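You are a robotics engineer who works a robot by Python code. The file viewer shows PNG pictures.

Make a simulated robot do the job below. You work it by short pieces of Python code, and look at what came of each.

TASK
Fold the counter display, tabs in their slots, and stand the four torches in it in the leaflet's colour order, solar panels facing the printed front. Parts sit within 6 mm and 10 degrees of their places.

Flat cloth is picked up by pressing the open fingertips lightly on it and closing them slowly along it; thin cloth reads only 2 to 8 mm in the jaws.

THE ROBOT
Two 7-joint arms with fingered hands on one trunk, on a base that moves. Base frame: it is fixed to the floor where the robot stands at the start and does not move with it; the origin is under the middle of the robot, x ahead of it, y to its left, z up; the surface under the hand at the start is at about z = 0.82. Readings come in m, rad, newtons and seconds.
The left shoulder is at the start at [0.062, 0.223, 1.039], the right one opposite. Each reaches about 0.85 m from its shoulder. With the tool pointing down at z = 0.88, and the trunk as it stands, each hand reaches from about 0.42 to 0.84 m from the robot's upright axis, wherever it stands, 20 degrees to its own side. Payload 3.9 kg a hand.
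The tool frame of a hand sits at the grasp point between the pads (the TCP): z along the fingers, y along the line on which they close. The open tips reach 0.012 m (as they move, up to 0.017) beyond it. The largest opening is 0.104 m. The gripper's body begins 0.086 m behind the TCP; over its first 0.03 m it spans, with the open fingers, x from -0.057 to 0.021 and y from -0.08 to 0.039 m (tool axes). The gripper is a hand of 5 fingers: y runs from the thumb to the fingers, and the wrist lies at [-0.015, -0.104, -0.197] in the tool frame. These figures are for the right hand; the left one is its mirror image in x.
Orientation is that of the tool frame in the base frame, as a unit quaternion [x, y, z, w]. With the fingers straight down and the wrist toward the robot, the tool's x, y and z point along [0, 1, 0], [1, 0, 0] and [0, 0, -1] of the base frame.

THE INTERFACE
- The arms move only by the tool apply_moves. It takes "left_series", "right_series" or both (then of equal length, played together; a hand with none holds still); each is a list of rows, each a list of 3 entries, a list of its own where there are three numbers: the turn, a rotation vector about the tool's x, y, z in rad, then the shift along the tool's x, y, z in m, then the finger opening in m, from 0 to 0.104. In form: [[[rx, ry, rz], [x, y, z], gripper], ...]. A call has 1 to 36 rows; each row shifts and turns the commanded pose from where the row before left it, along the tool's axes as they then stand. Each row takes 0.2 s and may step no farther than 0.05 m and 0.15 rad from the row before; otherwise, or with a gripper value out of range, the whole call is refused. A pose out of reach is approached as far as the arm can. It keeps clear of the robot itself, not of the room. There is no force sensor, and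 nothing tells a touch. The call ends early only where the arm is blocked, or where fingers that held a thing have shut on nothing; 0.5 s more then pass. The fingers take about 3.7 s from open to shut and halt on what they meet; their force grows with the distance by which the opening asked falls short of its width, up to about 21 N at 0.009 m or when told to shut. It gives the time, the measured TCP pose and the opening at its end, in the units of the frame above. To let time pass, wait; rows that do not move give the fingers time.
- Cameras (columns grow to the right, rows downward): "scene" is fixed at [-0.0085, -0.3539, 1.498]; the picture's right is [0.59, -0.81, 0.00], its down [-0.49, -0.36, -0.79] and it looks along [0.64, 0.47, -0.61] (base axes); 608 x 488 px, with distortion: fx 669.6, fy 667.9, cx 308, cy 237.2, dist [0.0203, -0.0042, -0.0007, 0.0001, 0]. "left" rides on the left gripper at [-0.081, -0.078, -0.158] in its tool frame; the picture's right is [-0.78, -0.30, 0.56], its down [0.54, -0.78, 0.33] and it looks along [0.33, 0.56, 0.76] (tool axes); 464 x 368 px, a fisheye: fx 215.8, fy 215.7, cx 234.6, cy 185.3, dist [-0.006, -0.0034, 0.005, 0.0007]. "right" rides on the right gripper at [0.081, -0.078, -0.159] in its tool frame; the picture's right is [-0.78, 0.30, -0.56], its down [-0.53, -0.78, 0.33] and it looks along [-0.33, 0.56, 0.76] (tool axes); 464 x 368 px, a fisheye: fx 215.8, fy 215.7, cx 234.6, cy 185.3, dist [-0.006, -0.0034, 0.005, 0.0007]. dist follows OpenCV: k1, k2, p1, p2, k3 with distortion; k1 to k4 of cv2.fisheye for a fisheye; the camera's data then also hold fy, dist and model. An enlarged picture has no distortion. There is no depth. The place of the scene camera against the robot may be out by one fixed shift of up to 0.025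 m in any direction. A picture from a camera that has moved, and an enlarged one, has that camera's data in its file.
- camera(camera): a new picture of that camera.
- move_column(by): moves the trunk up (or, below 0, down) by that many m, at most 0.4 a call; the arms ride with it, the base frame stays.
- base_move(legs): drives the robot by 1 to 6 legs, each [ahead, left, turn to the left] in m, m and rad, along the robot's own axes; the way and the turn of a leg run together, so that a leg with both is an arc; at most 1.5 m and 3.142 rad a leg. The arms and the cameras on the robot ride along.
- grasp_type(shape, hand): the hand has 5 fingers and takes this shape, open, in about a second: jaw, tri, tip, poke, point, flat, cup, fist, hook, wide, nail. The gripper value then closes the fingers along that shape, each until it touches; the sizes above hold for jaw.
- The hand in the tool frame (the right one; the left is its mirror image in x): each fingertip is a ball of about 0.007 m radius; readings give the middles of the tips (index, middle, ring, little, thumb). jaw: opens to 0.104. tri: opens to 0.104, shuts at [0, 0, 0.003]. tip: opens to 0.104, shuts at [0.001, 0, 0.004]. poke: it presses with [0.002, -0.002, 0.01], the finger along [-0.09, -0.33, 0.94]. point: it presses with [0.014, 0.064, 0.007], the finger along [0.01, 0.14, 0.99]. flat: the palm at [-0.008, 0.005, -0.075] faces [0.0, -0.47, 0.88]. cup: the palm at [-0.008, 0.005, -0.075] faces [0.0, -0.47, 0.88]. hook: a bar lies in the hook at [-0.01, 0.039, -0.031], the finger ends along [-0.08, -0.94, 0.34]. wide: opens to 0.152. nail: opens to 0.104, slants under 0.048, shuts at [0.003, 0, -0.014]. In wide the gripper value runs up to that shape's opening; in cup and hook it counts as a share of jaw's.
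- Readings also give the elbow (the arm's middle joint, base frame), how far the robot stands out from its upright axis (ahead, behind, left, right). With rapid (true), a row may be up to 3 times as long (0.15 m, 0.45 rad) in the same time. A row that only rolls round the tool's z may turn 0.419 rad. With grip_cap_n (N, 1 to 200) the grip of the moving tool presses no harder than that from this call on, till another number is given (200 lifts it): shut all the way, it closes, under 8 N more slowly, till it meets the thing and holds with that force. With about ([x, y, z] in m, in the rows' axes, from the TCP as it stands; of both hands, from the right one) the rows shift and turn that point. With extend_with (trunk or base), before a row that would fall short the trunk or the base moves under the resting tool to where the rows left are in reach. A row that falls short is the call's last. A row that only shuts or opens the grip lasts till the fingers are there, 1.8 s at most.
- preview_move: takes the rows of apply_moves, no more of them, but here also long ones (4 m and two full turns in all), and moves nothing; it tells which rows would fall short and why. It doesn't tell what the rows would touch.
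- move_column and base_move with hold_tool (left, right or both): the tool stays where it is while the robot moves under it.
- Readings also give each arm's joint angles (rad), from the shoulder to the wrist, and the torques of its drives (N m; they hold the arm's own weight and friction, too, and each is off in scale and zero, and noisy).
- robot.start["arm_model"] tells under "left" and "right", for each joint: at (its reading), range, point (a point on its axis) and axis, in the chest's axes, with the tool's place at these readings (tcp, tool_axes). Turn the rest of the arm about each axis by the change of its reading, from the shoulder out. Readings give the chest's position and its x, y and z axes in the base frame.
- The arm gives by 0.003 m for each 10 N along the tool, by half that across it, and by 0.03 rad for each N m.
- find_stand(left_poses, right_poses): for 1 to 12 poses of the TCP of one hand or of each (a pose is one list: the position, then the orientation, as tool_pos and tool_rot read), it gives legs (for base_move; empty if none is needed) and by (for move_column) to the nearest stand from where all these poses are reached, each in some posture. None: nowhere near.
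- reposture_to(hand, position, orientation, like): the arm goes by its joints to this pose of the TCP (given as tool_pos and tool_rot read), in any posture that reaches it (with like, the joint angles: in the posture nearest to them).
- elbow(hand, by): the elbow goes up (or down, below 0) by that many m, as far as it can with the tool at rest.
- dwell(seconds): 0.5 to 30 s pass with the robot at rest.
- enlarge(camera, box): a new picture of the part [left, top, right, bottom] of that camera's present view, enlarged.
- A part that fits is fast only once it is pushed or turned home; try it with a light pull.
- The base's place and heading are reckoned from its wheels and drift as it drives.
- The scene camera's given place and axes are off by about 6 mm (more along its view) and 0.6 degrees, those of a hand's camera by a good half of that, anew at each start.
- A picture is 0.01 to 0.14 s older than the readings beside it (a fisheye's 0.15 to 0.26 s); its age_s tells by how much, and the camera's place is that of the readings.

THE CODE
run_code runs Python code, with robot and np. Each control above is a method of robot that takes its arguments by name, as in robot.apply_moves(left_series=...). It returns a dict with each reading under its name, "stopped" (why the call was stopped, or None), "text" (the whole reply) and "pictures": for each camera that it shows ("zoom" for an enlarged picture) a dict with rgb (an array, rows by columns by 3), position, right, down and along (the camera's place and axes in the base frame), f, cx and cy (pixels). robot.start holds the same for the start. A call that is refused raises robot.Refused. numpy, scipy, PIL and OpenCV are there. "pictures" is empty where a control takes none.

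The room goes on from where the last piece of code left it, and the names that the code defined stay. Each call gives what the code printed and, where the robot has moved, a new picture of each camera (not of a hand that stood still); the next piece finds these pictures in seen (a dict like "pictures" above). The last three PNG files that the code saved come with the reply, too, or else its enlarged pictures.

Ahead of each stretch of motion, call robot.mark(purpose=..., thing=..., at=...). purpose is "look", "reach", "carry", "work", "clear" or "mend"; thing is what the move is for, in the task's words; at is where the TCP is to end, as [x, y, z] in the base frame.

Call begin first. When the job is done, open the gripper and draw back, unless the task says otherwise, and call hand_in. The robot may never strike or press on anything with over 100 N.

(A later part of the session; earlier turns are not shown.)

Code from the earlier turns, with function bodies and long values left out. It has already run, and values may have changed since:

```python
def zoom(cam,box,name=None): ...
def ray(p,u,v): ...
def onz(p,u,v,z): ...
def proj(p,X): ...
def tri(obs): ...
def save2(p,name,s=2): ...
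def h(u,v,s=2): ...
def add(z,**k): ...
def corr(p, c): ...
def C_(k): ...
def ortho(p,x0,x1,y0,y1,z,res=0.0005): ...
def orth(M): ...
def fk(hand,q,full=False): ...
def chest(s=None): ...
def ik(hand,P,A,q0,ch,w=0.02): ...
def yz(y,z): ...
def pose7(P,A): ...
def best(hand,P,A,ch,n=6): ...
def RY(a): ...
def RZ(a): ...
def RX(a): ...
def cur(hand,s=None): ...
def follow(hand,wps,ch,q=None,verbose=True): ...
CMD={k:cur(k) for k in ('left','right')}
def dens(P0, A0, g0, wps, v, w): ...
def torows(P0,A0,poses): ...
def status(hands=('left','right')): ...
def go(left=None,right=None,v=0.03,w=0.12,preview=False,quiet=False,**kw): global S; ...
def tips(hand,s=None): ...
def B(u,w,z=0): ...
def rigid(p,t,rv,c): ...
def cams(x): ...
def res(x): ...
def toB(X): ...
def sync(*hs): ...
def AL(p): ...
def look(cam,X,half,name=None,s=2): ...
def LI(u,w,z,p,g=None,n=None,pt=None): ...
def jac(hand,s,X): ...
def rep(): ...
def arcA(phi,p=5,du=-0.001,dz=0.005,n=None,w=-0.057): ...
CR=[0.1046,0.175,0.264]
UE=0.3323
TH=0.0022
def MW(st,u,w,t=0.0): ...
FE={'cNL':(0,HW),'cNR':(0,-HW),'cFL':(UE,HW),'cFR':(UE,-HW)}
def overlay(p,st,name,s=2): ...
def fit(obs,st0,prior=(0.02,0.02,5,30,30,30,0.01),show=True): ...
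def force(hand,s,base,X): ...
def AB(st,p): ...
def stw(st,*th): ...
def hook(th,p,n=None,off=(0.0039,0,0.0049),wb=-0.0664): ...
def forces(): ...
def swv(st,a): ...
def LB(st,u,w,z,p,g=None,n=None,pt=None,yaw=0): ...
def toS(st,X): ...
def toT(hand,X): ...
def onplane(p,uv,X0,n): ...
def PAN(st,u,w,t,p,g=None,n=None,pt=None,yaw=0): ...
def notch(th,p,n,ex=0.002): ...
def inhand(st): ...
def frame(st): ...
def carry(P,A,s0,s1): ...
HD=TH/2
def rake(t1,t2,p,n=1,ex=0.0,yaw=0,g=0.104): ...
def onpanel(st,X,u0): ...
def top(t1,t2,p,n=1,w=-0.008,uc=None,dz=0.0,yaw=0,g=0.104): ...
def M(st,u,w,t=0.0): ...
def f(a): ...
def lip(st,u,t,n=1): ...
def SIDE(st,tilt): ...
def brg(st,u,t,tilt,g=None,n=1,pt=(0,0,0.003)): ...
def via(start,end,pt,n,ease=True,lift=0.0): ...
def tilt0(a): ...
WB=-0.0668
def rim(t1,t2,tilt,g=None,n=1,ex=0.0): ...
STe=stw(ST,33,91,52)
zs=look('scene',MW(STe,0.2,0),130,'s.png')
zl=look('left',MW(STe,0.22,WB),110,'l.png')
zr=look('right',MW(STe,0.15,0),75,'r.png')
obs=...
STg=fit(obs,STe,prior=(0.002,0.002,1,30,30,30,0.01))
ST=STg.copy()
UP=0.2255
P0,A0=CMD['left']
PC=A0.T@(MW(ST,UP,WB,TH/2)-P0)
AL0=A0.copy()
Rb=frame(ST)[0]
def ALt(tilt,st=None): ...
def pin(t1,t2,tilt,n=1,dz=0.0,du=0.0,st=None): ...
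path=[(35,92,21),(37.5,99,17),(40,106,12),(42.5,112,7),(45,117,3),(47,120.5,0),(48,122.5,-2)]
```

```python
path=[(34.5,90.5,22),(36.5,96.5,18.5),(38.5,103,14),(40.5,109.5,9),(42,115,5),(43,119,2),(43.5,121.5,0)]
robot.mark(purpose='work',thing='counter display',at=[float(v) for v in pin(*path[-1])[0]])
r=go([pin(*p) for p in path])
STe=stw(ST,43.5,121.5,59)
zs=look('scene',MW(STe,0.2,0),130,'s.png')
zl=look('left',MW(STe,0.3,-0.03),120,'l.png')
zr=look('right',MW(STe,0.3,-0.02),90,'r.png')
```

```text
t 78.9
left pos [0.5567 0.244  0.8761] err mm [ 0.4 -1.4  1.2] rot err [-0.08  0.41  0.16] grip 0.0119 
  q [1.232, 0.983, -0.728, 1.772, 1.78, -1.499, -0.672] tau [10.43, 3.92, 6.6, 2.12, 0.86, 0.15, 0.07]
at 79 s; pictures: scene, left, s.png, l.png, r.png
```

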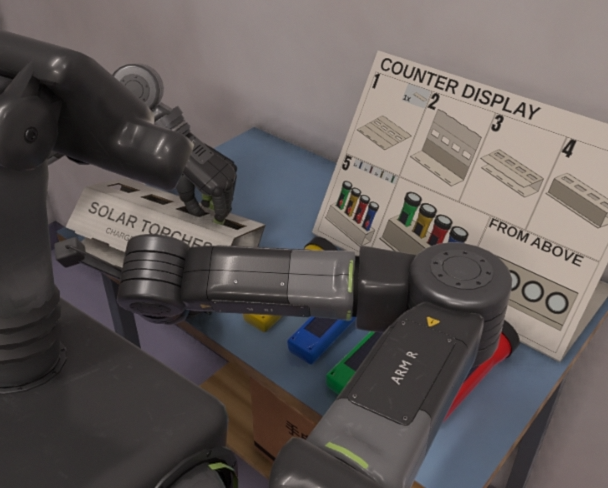

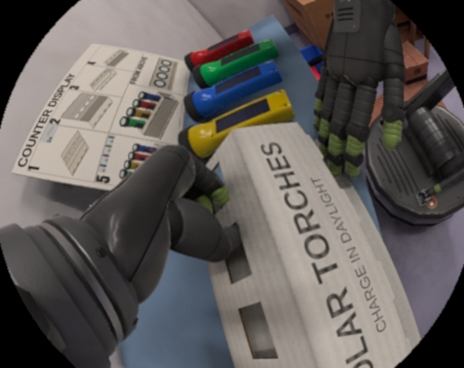

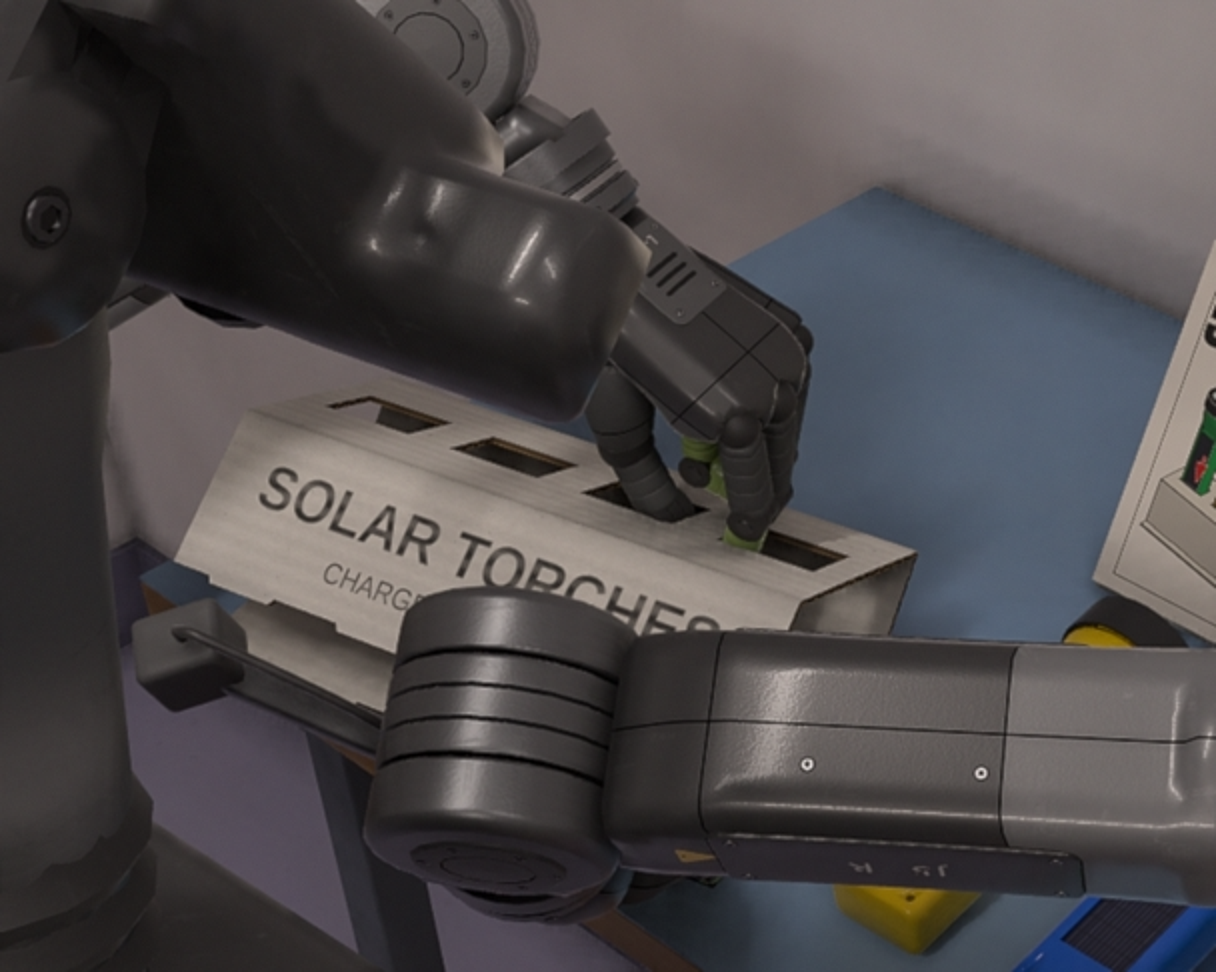

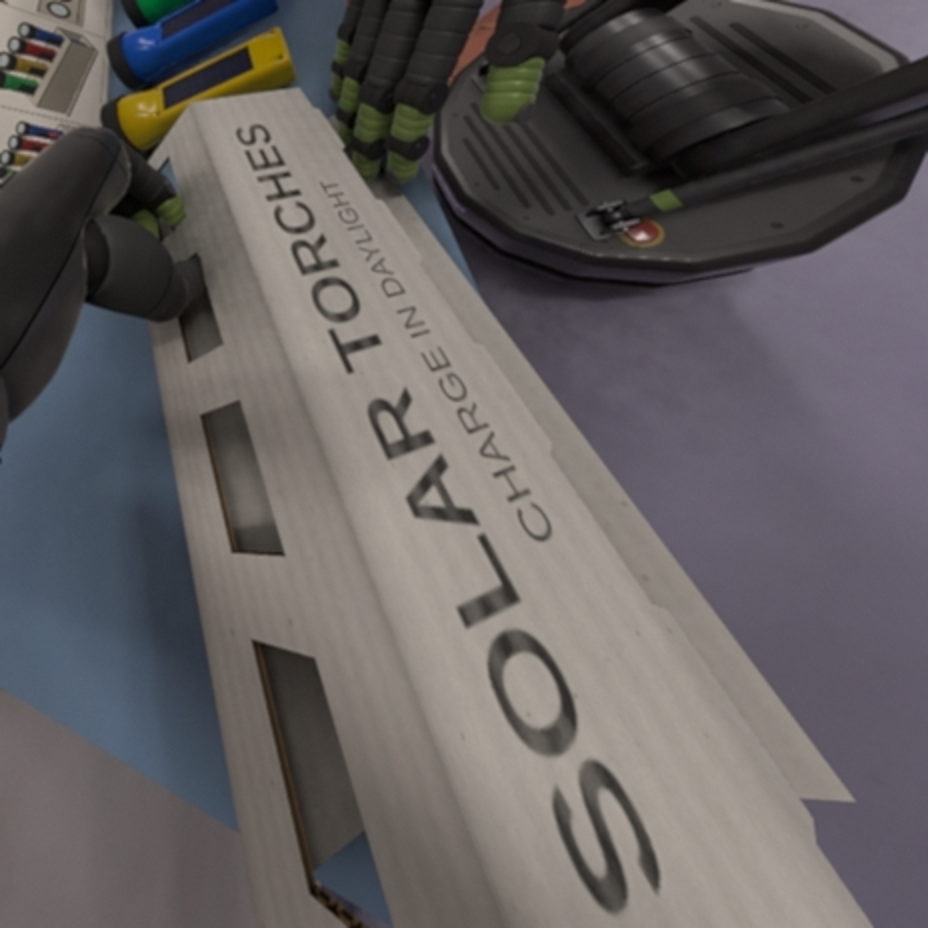

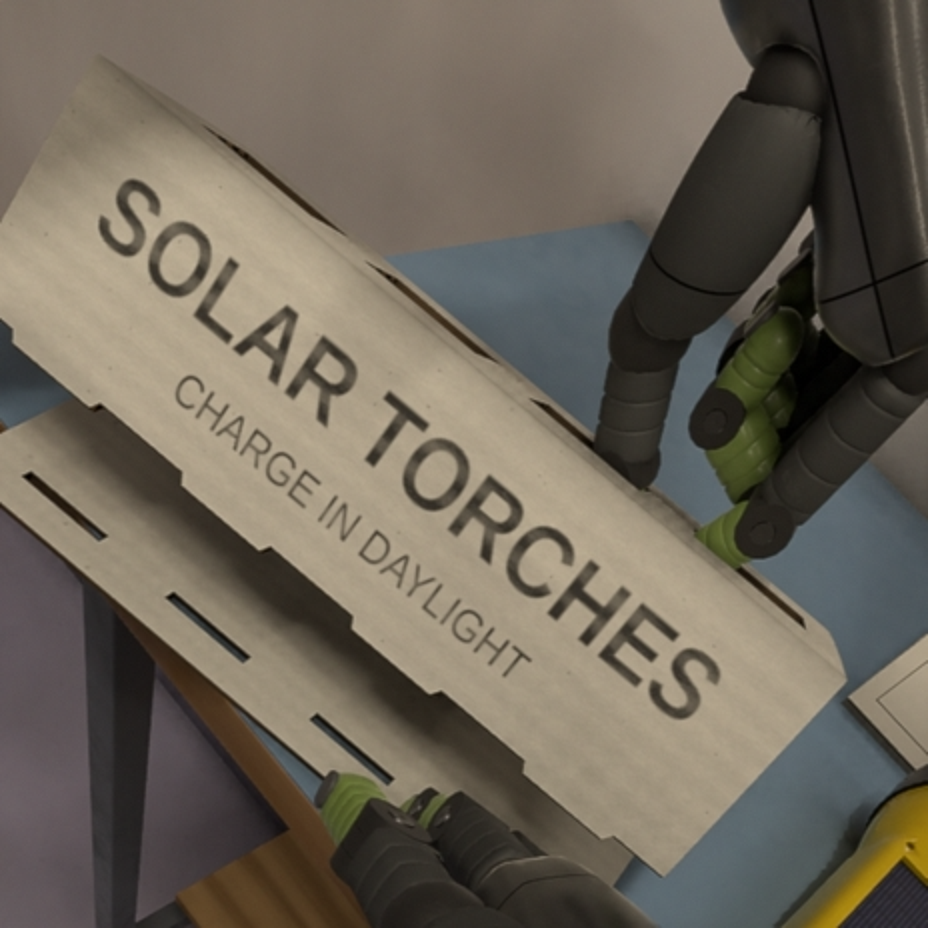

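```python
obs=[(zs,{'cFLo':(174,560),'k3Lo':(248,411),'k3Ro':(801,601),'k2Ro':(916,552),'h1FLo':(327,406),'h1NLo':(371,396),'h1NRo':(450,423),'h1FRo':(410,434),'h2FLo':(453,448),'h2NLo':(495,437),'h2NRo':(578,464),'h2FRo':(539,477),'h4NRo':(849,557),'h4FRo':(813,571)}),
(zr,{'cFRo':(664,876),'k3Ro':(846,680),'k3Lo':(100,54),'s1NL':(22,476),'s1FL':(31,471),'s1FR':(107,536),'s1NR':(99,541),'s2NL':(165,598),'s2FL':(173,592),'s2FR':(251,657),'s2NR':(243,663),'s3NL':(310,719),'s3FL':(317,713),'s3FR':(395,778),'s3NR':(388,784)}),
(zl,{'cNL':(855,801),'cFRo':(299,88),'k3Ro':(191,103),'h2NRo':(200,415),'h2FRo':(240,399),'h2FLo':(285,556),'h2NLo':(231,553),'h1NRo':(252,640),'h1FRo':(316,658)})]
STg=fit(obs,STe,prior=(0.004,0.004,2,30,30,30,0.01))
overlay(zr,STg,'r.png');overlay(zl,STg,'l.png')
print('rim in tool',toT('left',MW(STg,0.2342,WB,TH)),'back rim',toT('left',MW(STg,0.2058,WB,TH)))
print('tab',M(np.r_[0,0,0,STg[3:]],UE+0.0032,0,TH/2))
print('pinch pt in cmd tool',CMD['left'][1].T@(MW(STg,UP,WB,TH/2)-CMD['left'][0]))
print(np.round([toS(STg,x) for x in tips('right')],4));print(np.round([toS(STg,x) for x in tips('left')],4))
```

```text
state [ -0.0336  -0.0107  11.6432  46.4352 111.5331  59.2063   0.0015] +- [0.0007 0.0006 0.0874 0.4729 0.4755 0.5299 0.01  ] res mm [0.4 1.5 1.3 1.3 0.7 0.2 1.3 0.5 1.3 0.7 1.  0.9 0.4 0.1 1.  0.2 1.1 0.3 0.2 0.4 0.2 0.5 0.4 0.2 0.3 0.2 0.3 0.2 0.5 1.1 0.4 1.2 0.5 0.4 0.2 0.7 0.4
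 0.2]
rim in tool [-0.0071  0.0024 -0.0186] back rim [ 0.0192  0.0034 -0.0081]
tab [0.0136 0.     0.0401]
pinch pt in cmd tool [ 0.0008  0.0042 -0.0155]
[[-0.0066 -0.0672  0.0196]
 [ 0.0071 -0.0839  0.007 ]
 [ 0.0055 -0.1084  0.0058]
 [-0.0067 -0.1381  0.0164]
 [-0.0457 -0.0571  0.0549]]
[[ 0.1038 -0.0709  0.0524]
 [ 0.1138 -0.0612  0.113 ]
 [ 0.1308 -0.0579  0.1191]
 [ 0.1429 -0.0568  0.1238]
 [ 0.1053 -0.0584  0.0532]]
at 79 s; pictures: r.png, l.png
```

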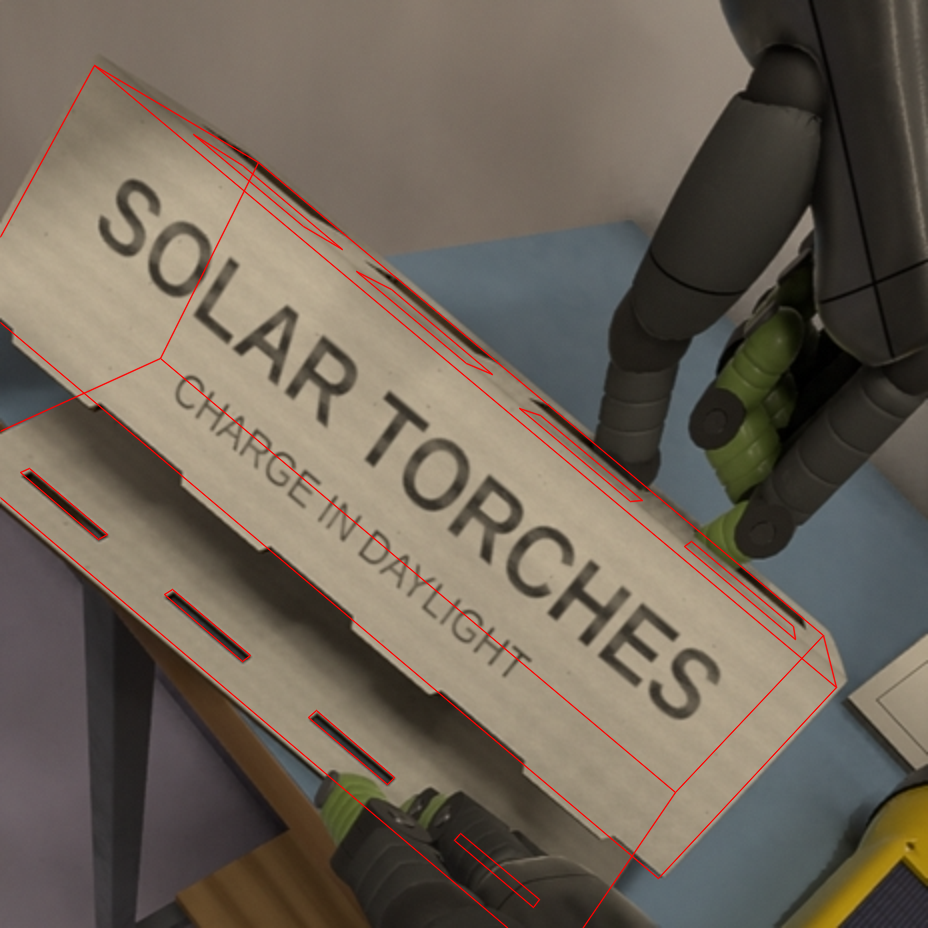

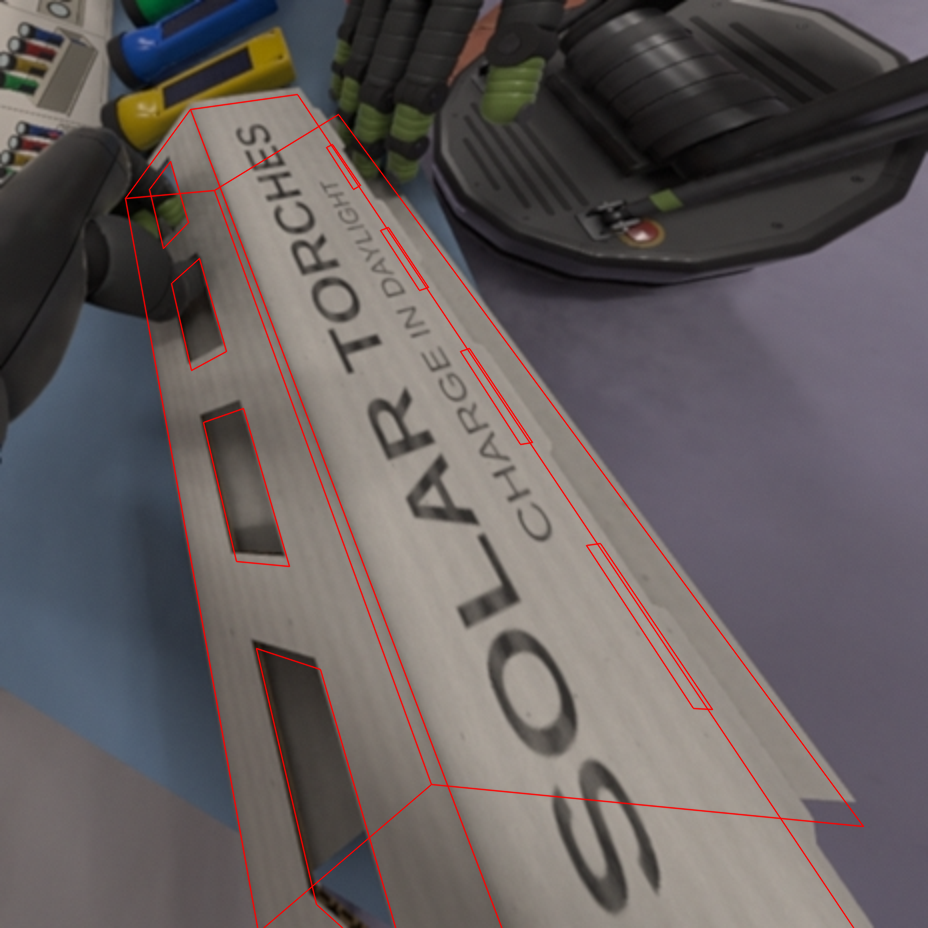

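```python
ST=STg.copy();ST[6]=0
Rb=frame(ST)[0];AL0=Rb@RY(24)@Rb.T@CMD['left'][1]
PC=CMD['left'][1].T@(MW(ST,UP,WB,TH/2)-CMD['left'][0])
path=[(46,115,-3),(45.5,119.5,-7),(46,123.5,-11),(47,126,-14)]
for t1,t2,tl in path: print((t1,t2),M(np.r_[0,0,0,t1,t2,59,0],UE+0.0032,0,TH/2)[[0,2]])
robot.mark(purpose='work',thing='counter display',at=[float(v) for v in pin(*path[-1])[0]])
r=go([pin(*p) for p in path])
STe=stw(ST,47,126,59)
zs=look('scene',MW(STe,0.2,0),130,'s.png')
zl=look('left',MW(STe,0.3,-0.03),120,'l.png')
zr=look('right',MW(STe,0.3,-0.02),90,'r.png')
```

```text
(46, 115) [0.0146 0.0326]
(45.5, 119.5) [0.0165 0.0225]
(46, 123.5) [0.0186 0.0122]
(47, 126) [0.0203 0.0049]
t 80.2
left pos [0.5549 0.2445 0.8637] err mm [-1.3 -0.9  0.9] rot err [ 0.06  0.15 -0.1 ] grip 0.0118 
  q [1.126, 1.105, -0.709, 1.976, 1.655, -1.267, -0.728] tau [8.88, 5.53, 6.8, 2.49, 0.52, 0.37, 0.07]
at 80 s; pictures: scene, left, s.png, l.png, r.png
```

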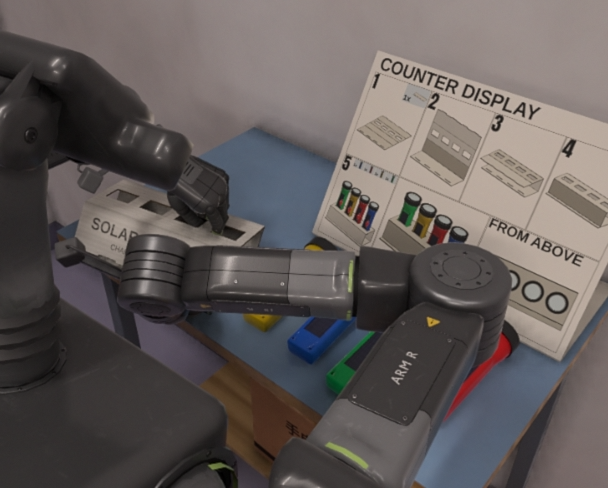

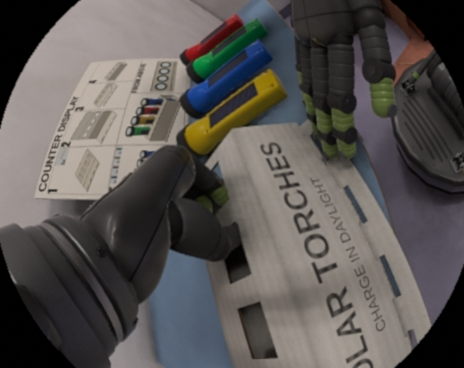

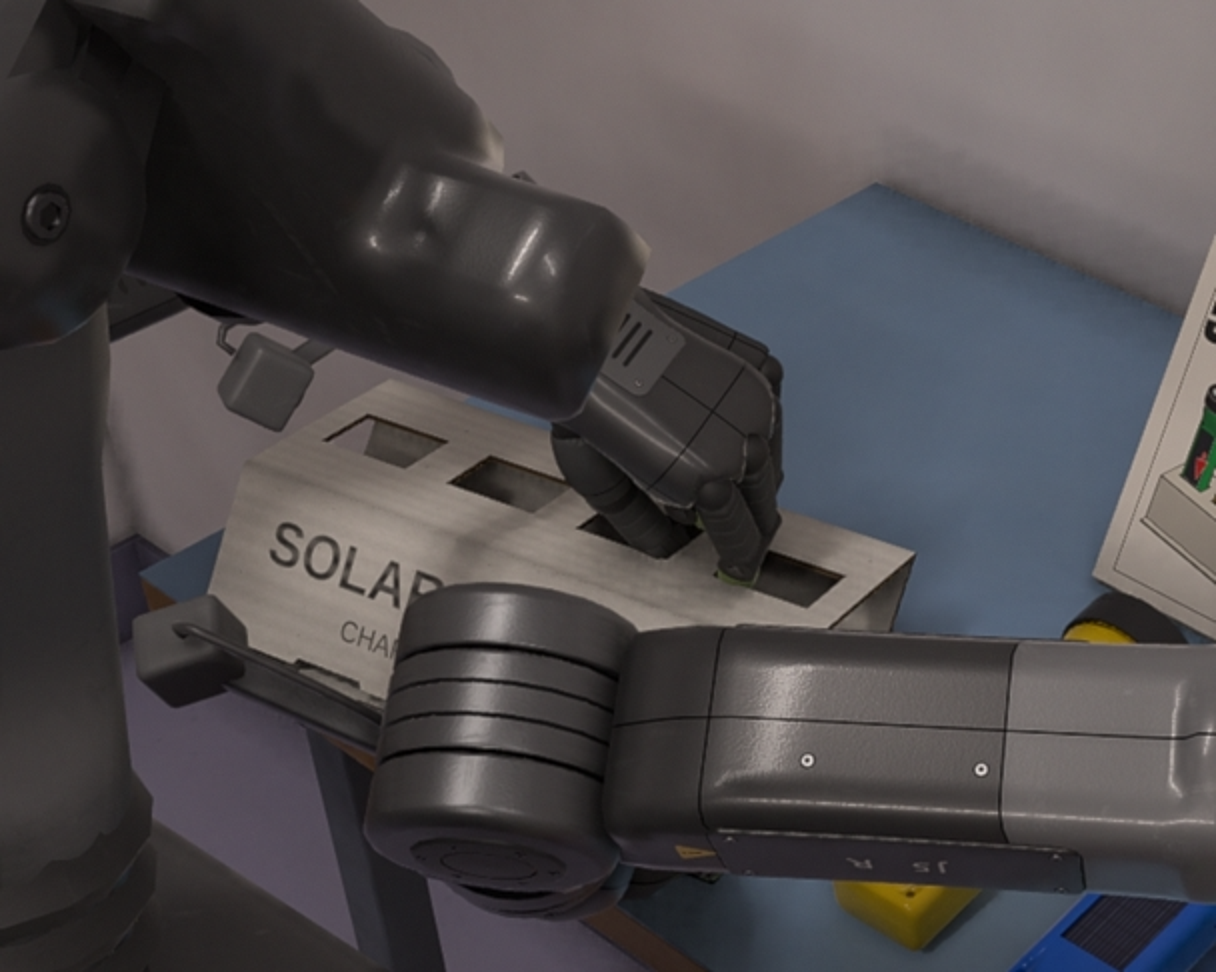

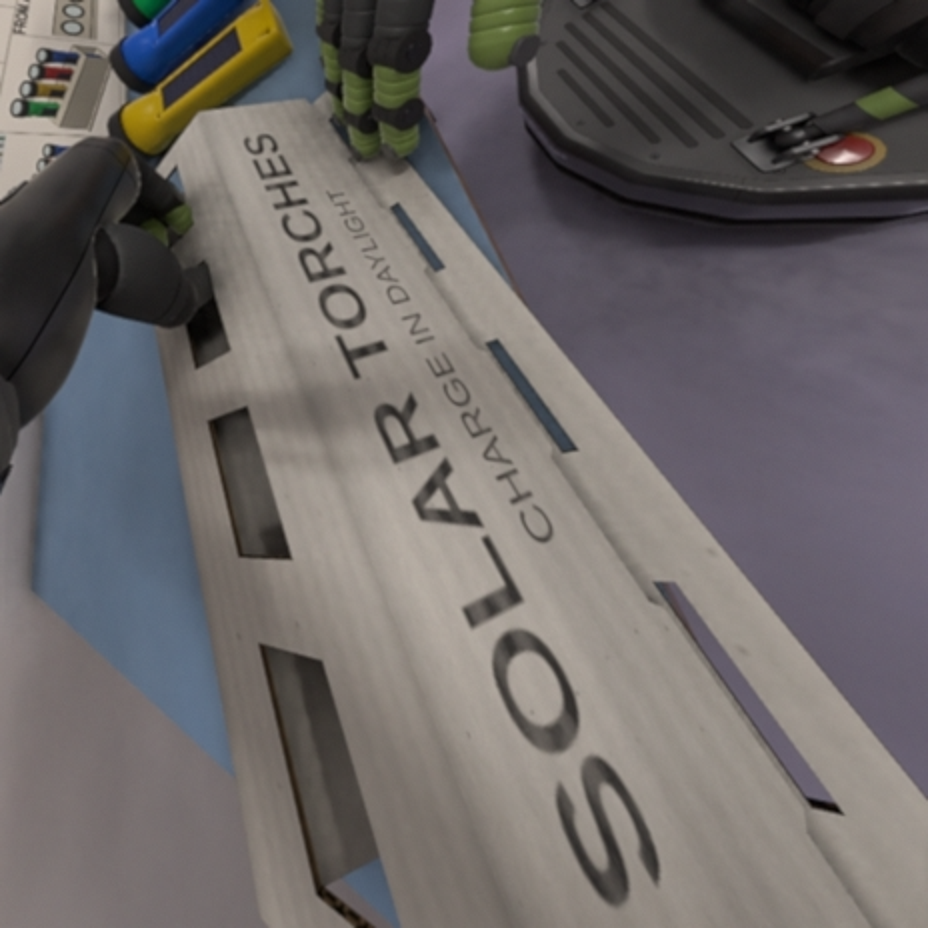

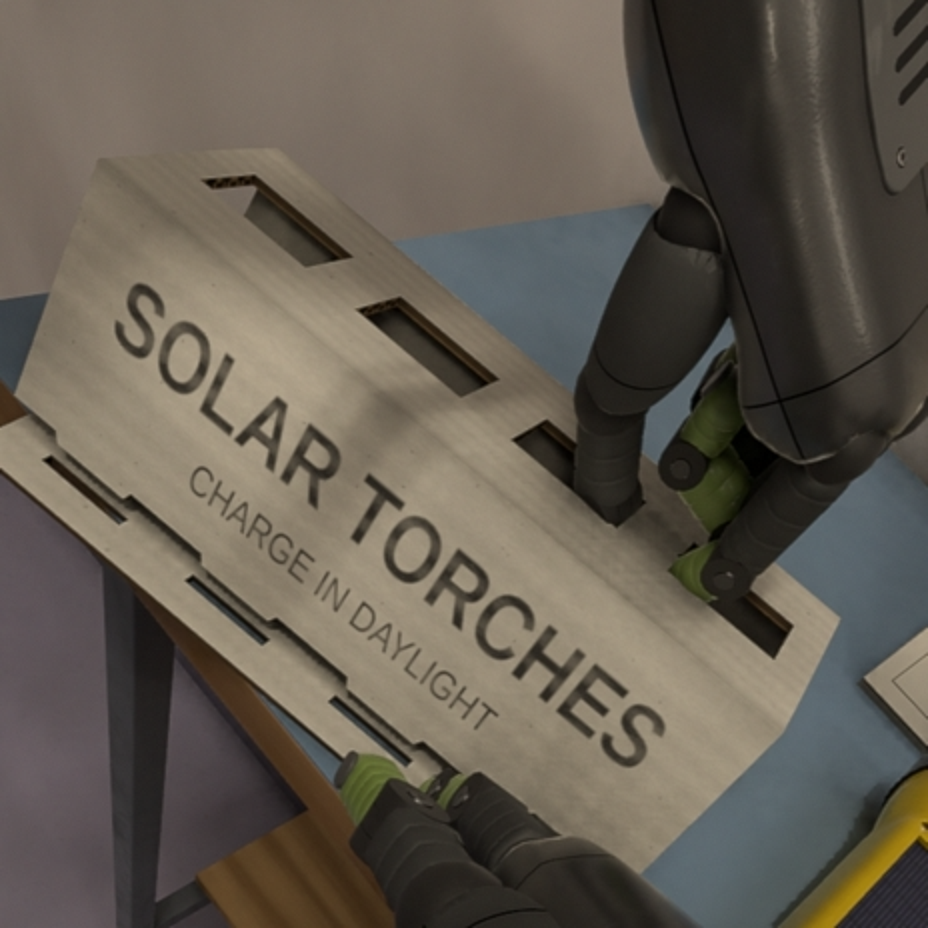

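```python
obs=[(zs,{'k3Lo':(246,462),'k2Lo':(389,380),'k2Ro':(915,552),'h1FLo':(322,442),'h1NLo':(369,414),'h1NRo':(449,441),'h1FRo':(406,468),'h2FLo':(448,483),'h2NLo':(492,455),'h2FRo':(533,513),'h4NRo':(846,576),'h4FRo':(807,608)}),
(zr,{'cFLo':(15,396),'k3Lo':(99,160),'k2Lo':(278,148),'k2Ro':(840,620),'s1NL':(43,459),'s1FL':(52,455),'s1FR':(128,520),'s1NR':(120,525),'s2NL':(185,580),'s2FL':(193,575),'s2FR':(270,640),'s2NR':(262,645),'s3NL':(329,701),'s3FL':(336,696),'h1FLo':(201,181),'h1NLo':(257,174),'h1NRo':(354,257),'h1FRo':(305,267),'h2FLo':(357,310),'h2NLo':(400,296),'h2NRo':(499,379),'h2FRo':(461,397),'h4NRo':(794,626),'h4FRo':(775,659)}),
(zl,{'h2NRo':(207,421),'h2FRo':(247,406),'h2FLo':(292,559),'h2NLo':(239,558),'h1NRo':(259,644),'h1FRo':(323,661),'s1FR':(654,583),'s1NR':(673,582),'s1NL':(845,816),'s2FR':(486,343),'s2NR':(499,339),'s2NL':(578,450),'s2FL':(562,453),'s3FR':(390,206),'s3NR':(399,203),'s3NL':(445,266),'s3FL':(435,271)})]
STg=fit(obs,STe,prior=(0.004,0.004,2,30,30,30,0.01))
print('tab',M(np.r_[0,0,0,STg[3:]],UE+0.0032,0,TH/2))
print('pinch pt in cmd tool',CMD['left'][1].T@(MW(STg,UP,WB,TH/2)-CMD['left'][0]))
print(np.round([toS(STg,x) for x in tips('right')],4));print(np.round([toS(STg,x) for x in tips('left')],4))
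a=look('left',MW(STg,0.016,-0.07),40,'l.png')
b=look('right',MW(STg,0.016,0.0),40,'r.png')
```

```text
state [ -0.0343  -0.0112  11.7571  47.7439 125.9118  58.3764   0.0008] +- [0.0007 0.0007 0.0934 0.4227 0.4268 0.7377 0.01  ] res mm [0.5 1.2 0.8 0.5 0.7 0.3 0.6 0.8 0.9 0.1 0.4 0.3 0.2 0.7 0.8 0.1 0.3 0.3 0.2 0.1 0.1 0.2 0.3 0.5 0.1 0.4 0.3 0.8 0.3 0.1 0.6 0.2 0.2 0.2 0.3 0.5 0.3
 0.2 0.3 0.3 0.2 0.2 0.1 0.2 0.3 0.3 0.6 0.4 0.3 0.3 1.  0.6 0.5]
tab [0.0195 0.     0.0045]
pinch pt in cmd tool [-0.0005  0.0043 -0.0158]
[[-0.0056 -0.0671  0.0194]
 [ 0.0078 -0.0839  0.0058]
 [ 0.0064 -0.1084  0.0055]
 [-0.006  -0.138   0.0161]
 [-0.0446 -0.0569  0.0547]]
[[ 0.1033 -0.0699  0.0396]
 [ 0.0981 -0.0604  0.1008]
 [ 0.1131 -0.0572  0.111 ]
 [ 0.1236 -0.0562  0.1185]
 [ 0.1044 -0.0583  0.0403]]
at 80 s; pictures: l.png, r.png
```

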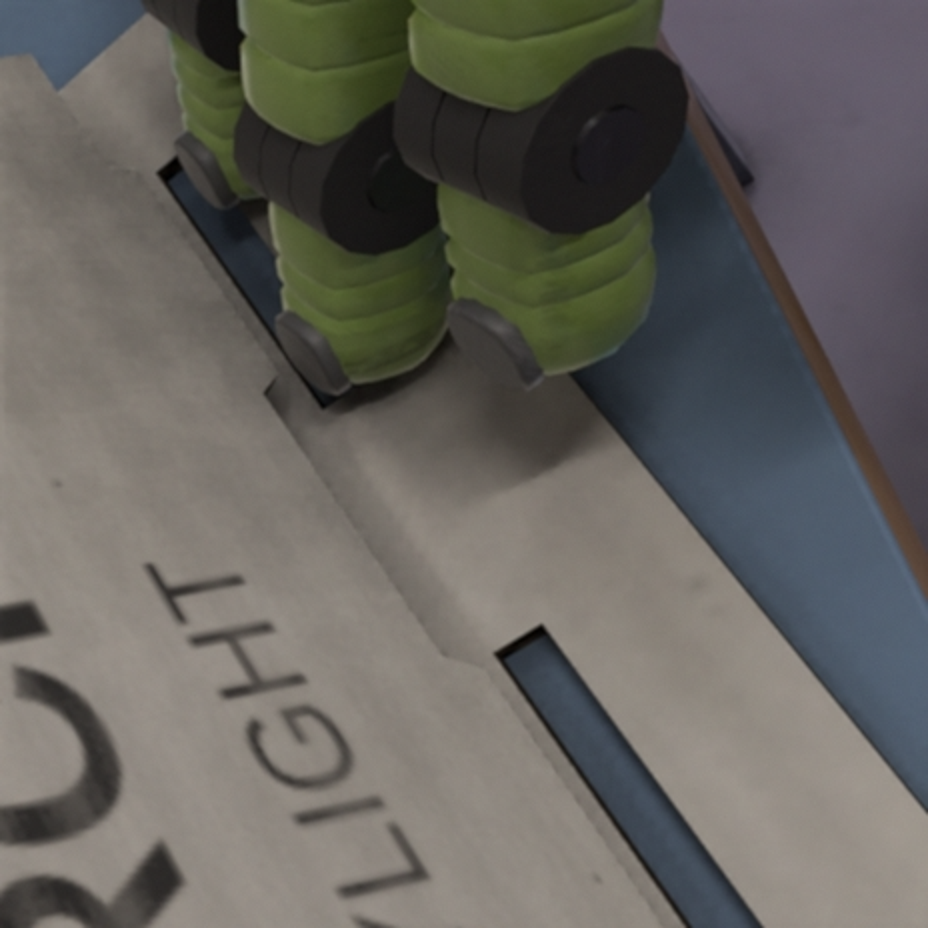

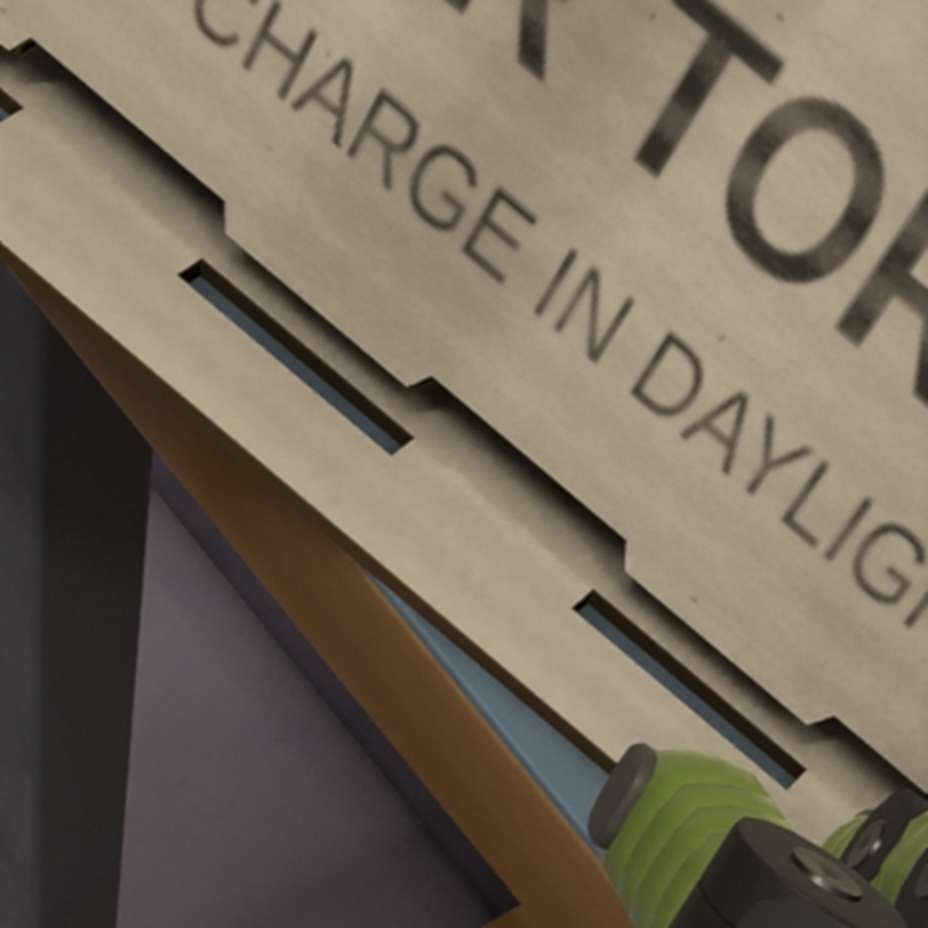

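```python
from scipy.optimize import fsolve
def closed(t1,u=0.0155,z=-0.0017):
    f=lambda x:M(np.r_[0,0,0,t1,x[0],x[1],0],UE+0.0032,0,TH/2)[[0,2]]-[u,z]
    return fsolve(f,[180-t1,t1])
for t1 in (52,55,58,62,66,75,90,110,135): print(t1,closed(t1))
ST=STg.copy();ST[6]=0
Rb=frame(ST)[0];AL0=Rb@RY(24+14)@Rb.T@CMD['left'][1]
PC=CMD['left'][1].T@(MW(ST,UP,WB,TH/2)-CMD['left'][0])
def shear(t1,tilt=-19,dz=-0.001,n=1,st=None,du=0): return pin(t1,closed(t1)[0],tilt,n,dz=dz,st=st,du=du)
print(M(np.r_[0,0,0,50,126.5,58.4,0],UE+0.0032,0,TH/2))
wp=[pin(50,126.5,-16.5,2),shear(53,-18,-0.0007,2),shear(58,-19,-0.0015,2),shear(65,-19,-0.002,2)]
robot.mark(purpose='work',thing='tabs into their slots',at=[float(v) for v in wp[-1][0]])
r=go(wp)
STe=stw(ST,65,*closed(65))
zs=look('scene',MW(STe,0.2,0),130,'s.png')
zl=look('left',MW(STe,0.3,-0.03),120,'l.png')
zr=look('right',MW(STe,0.3,-0.02),90,'r.png')
```

```text
52 [127.5423  53.0395]
55 [124.5702  55.9451]
58 [121.594  58.859]
62 [117.6203  62.7553]
66 [113.641   66.6619]
75 [104.6708  75.4812]
90 [89.6782 90.2406]
110 [ 69.61   109.9827]
135 [ 44.3262 134.6806]
[ 0.0199  0.     -0.0002]
t 82.3
left pos [0.5404 0.2428 0.8702] err mm [0.5 0.  2.5] rot err [-0.17  0.02  0.22] grip 0.0101 
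  q [1.079, 1.182, -0.677, 2.101, 1.611, -1.18, -0.696] tau [6.75, 4.86, 4.78, 2.36, 0.91, -0.24, 0.14]
at 82 s; pictures: scene, left, s.png, l.png, r.png
```

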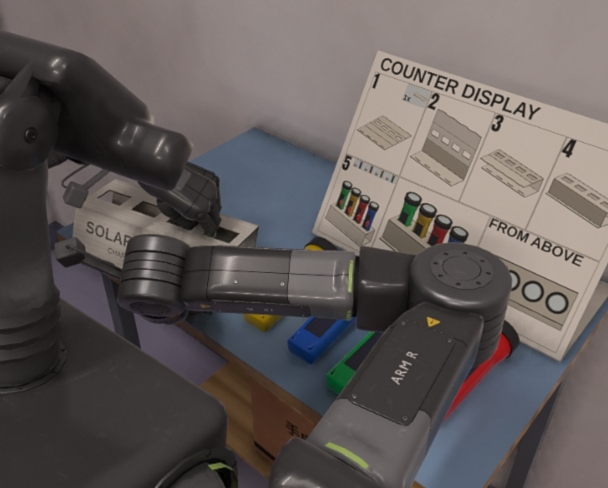

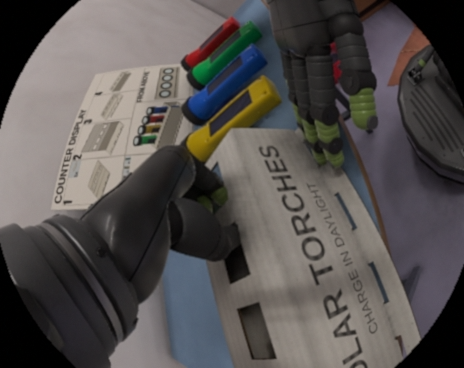

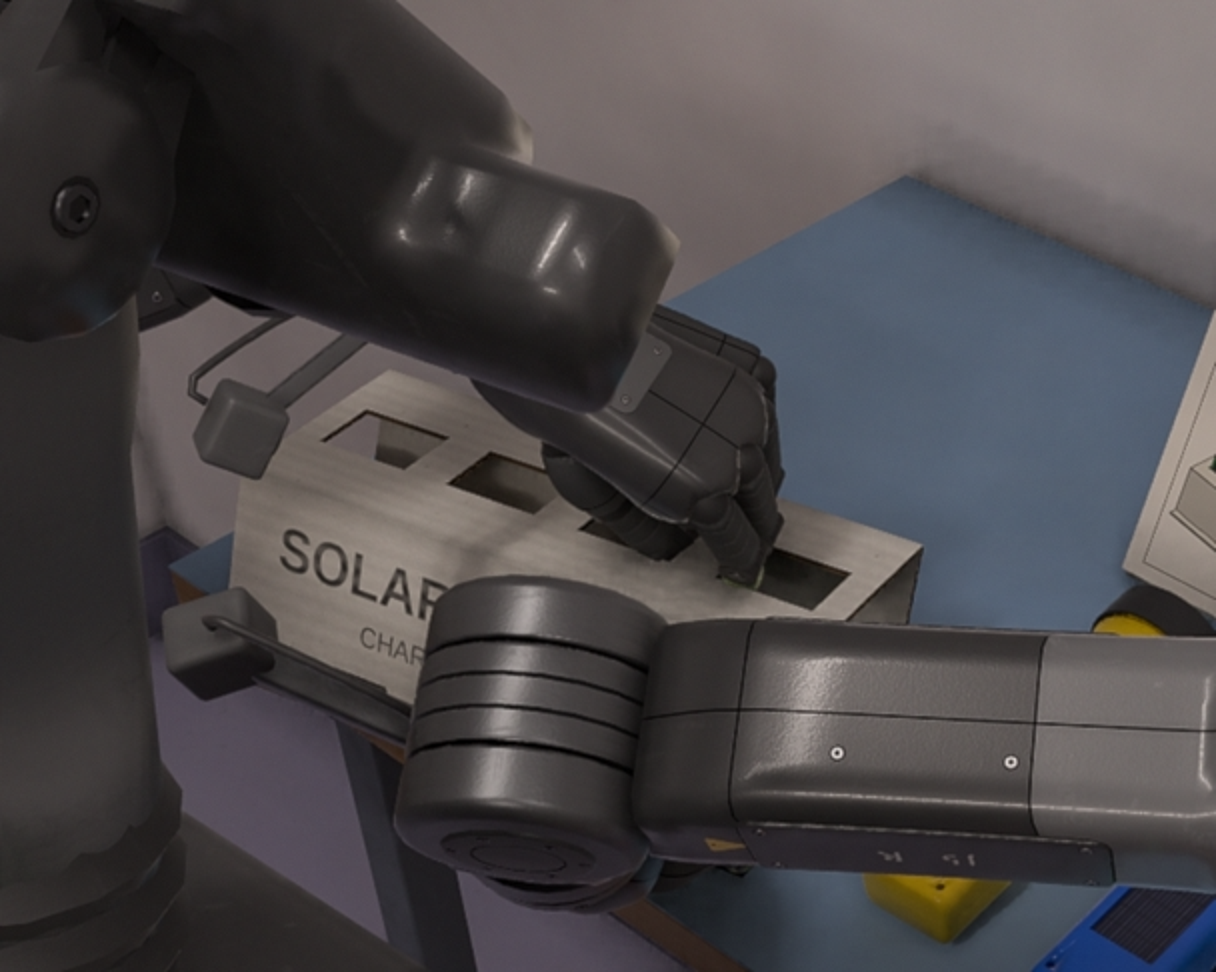

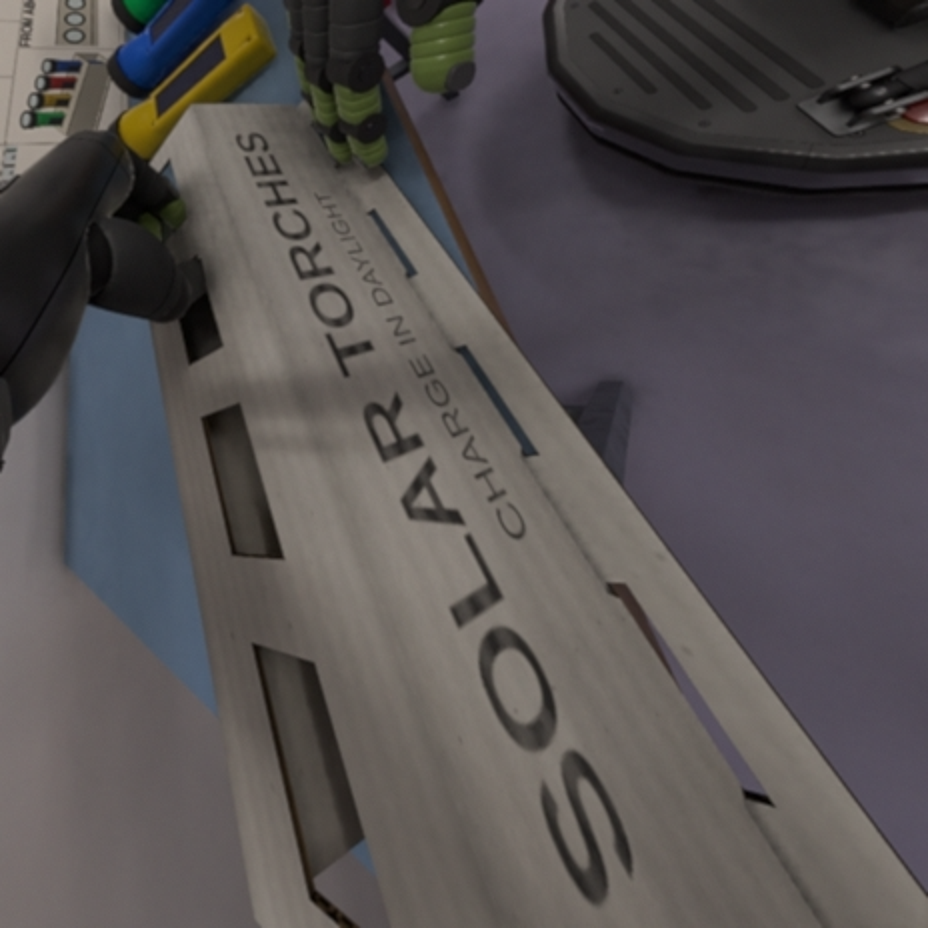

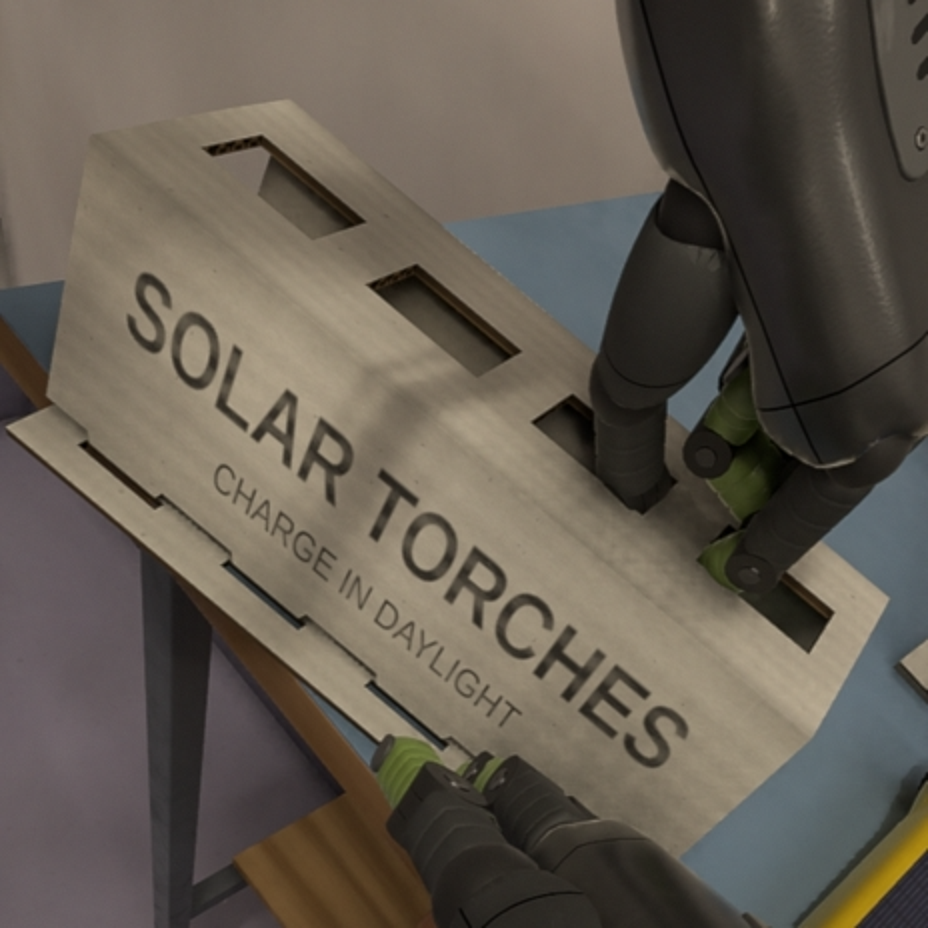

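```python
a=look('left',MW(ST,0.016,0.06),50,'l.png')
b=look('right',MW(ST,0.016,0.03),32,'r.png')
c=look('left',MW(ST,0.016,-0.07),40,'l2.png')
```

```text
at 82 s; pictures: l.png, r.png, l2.png
```

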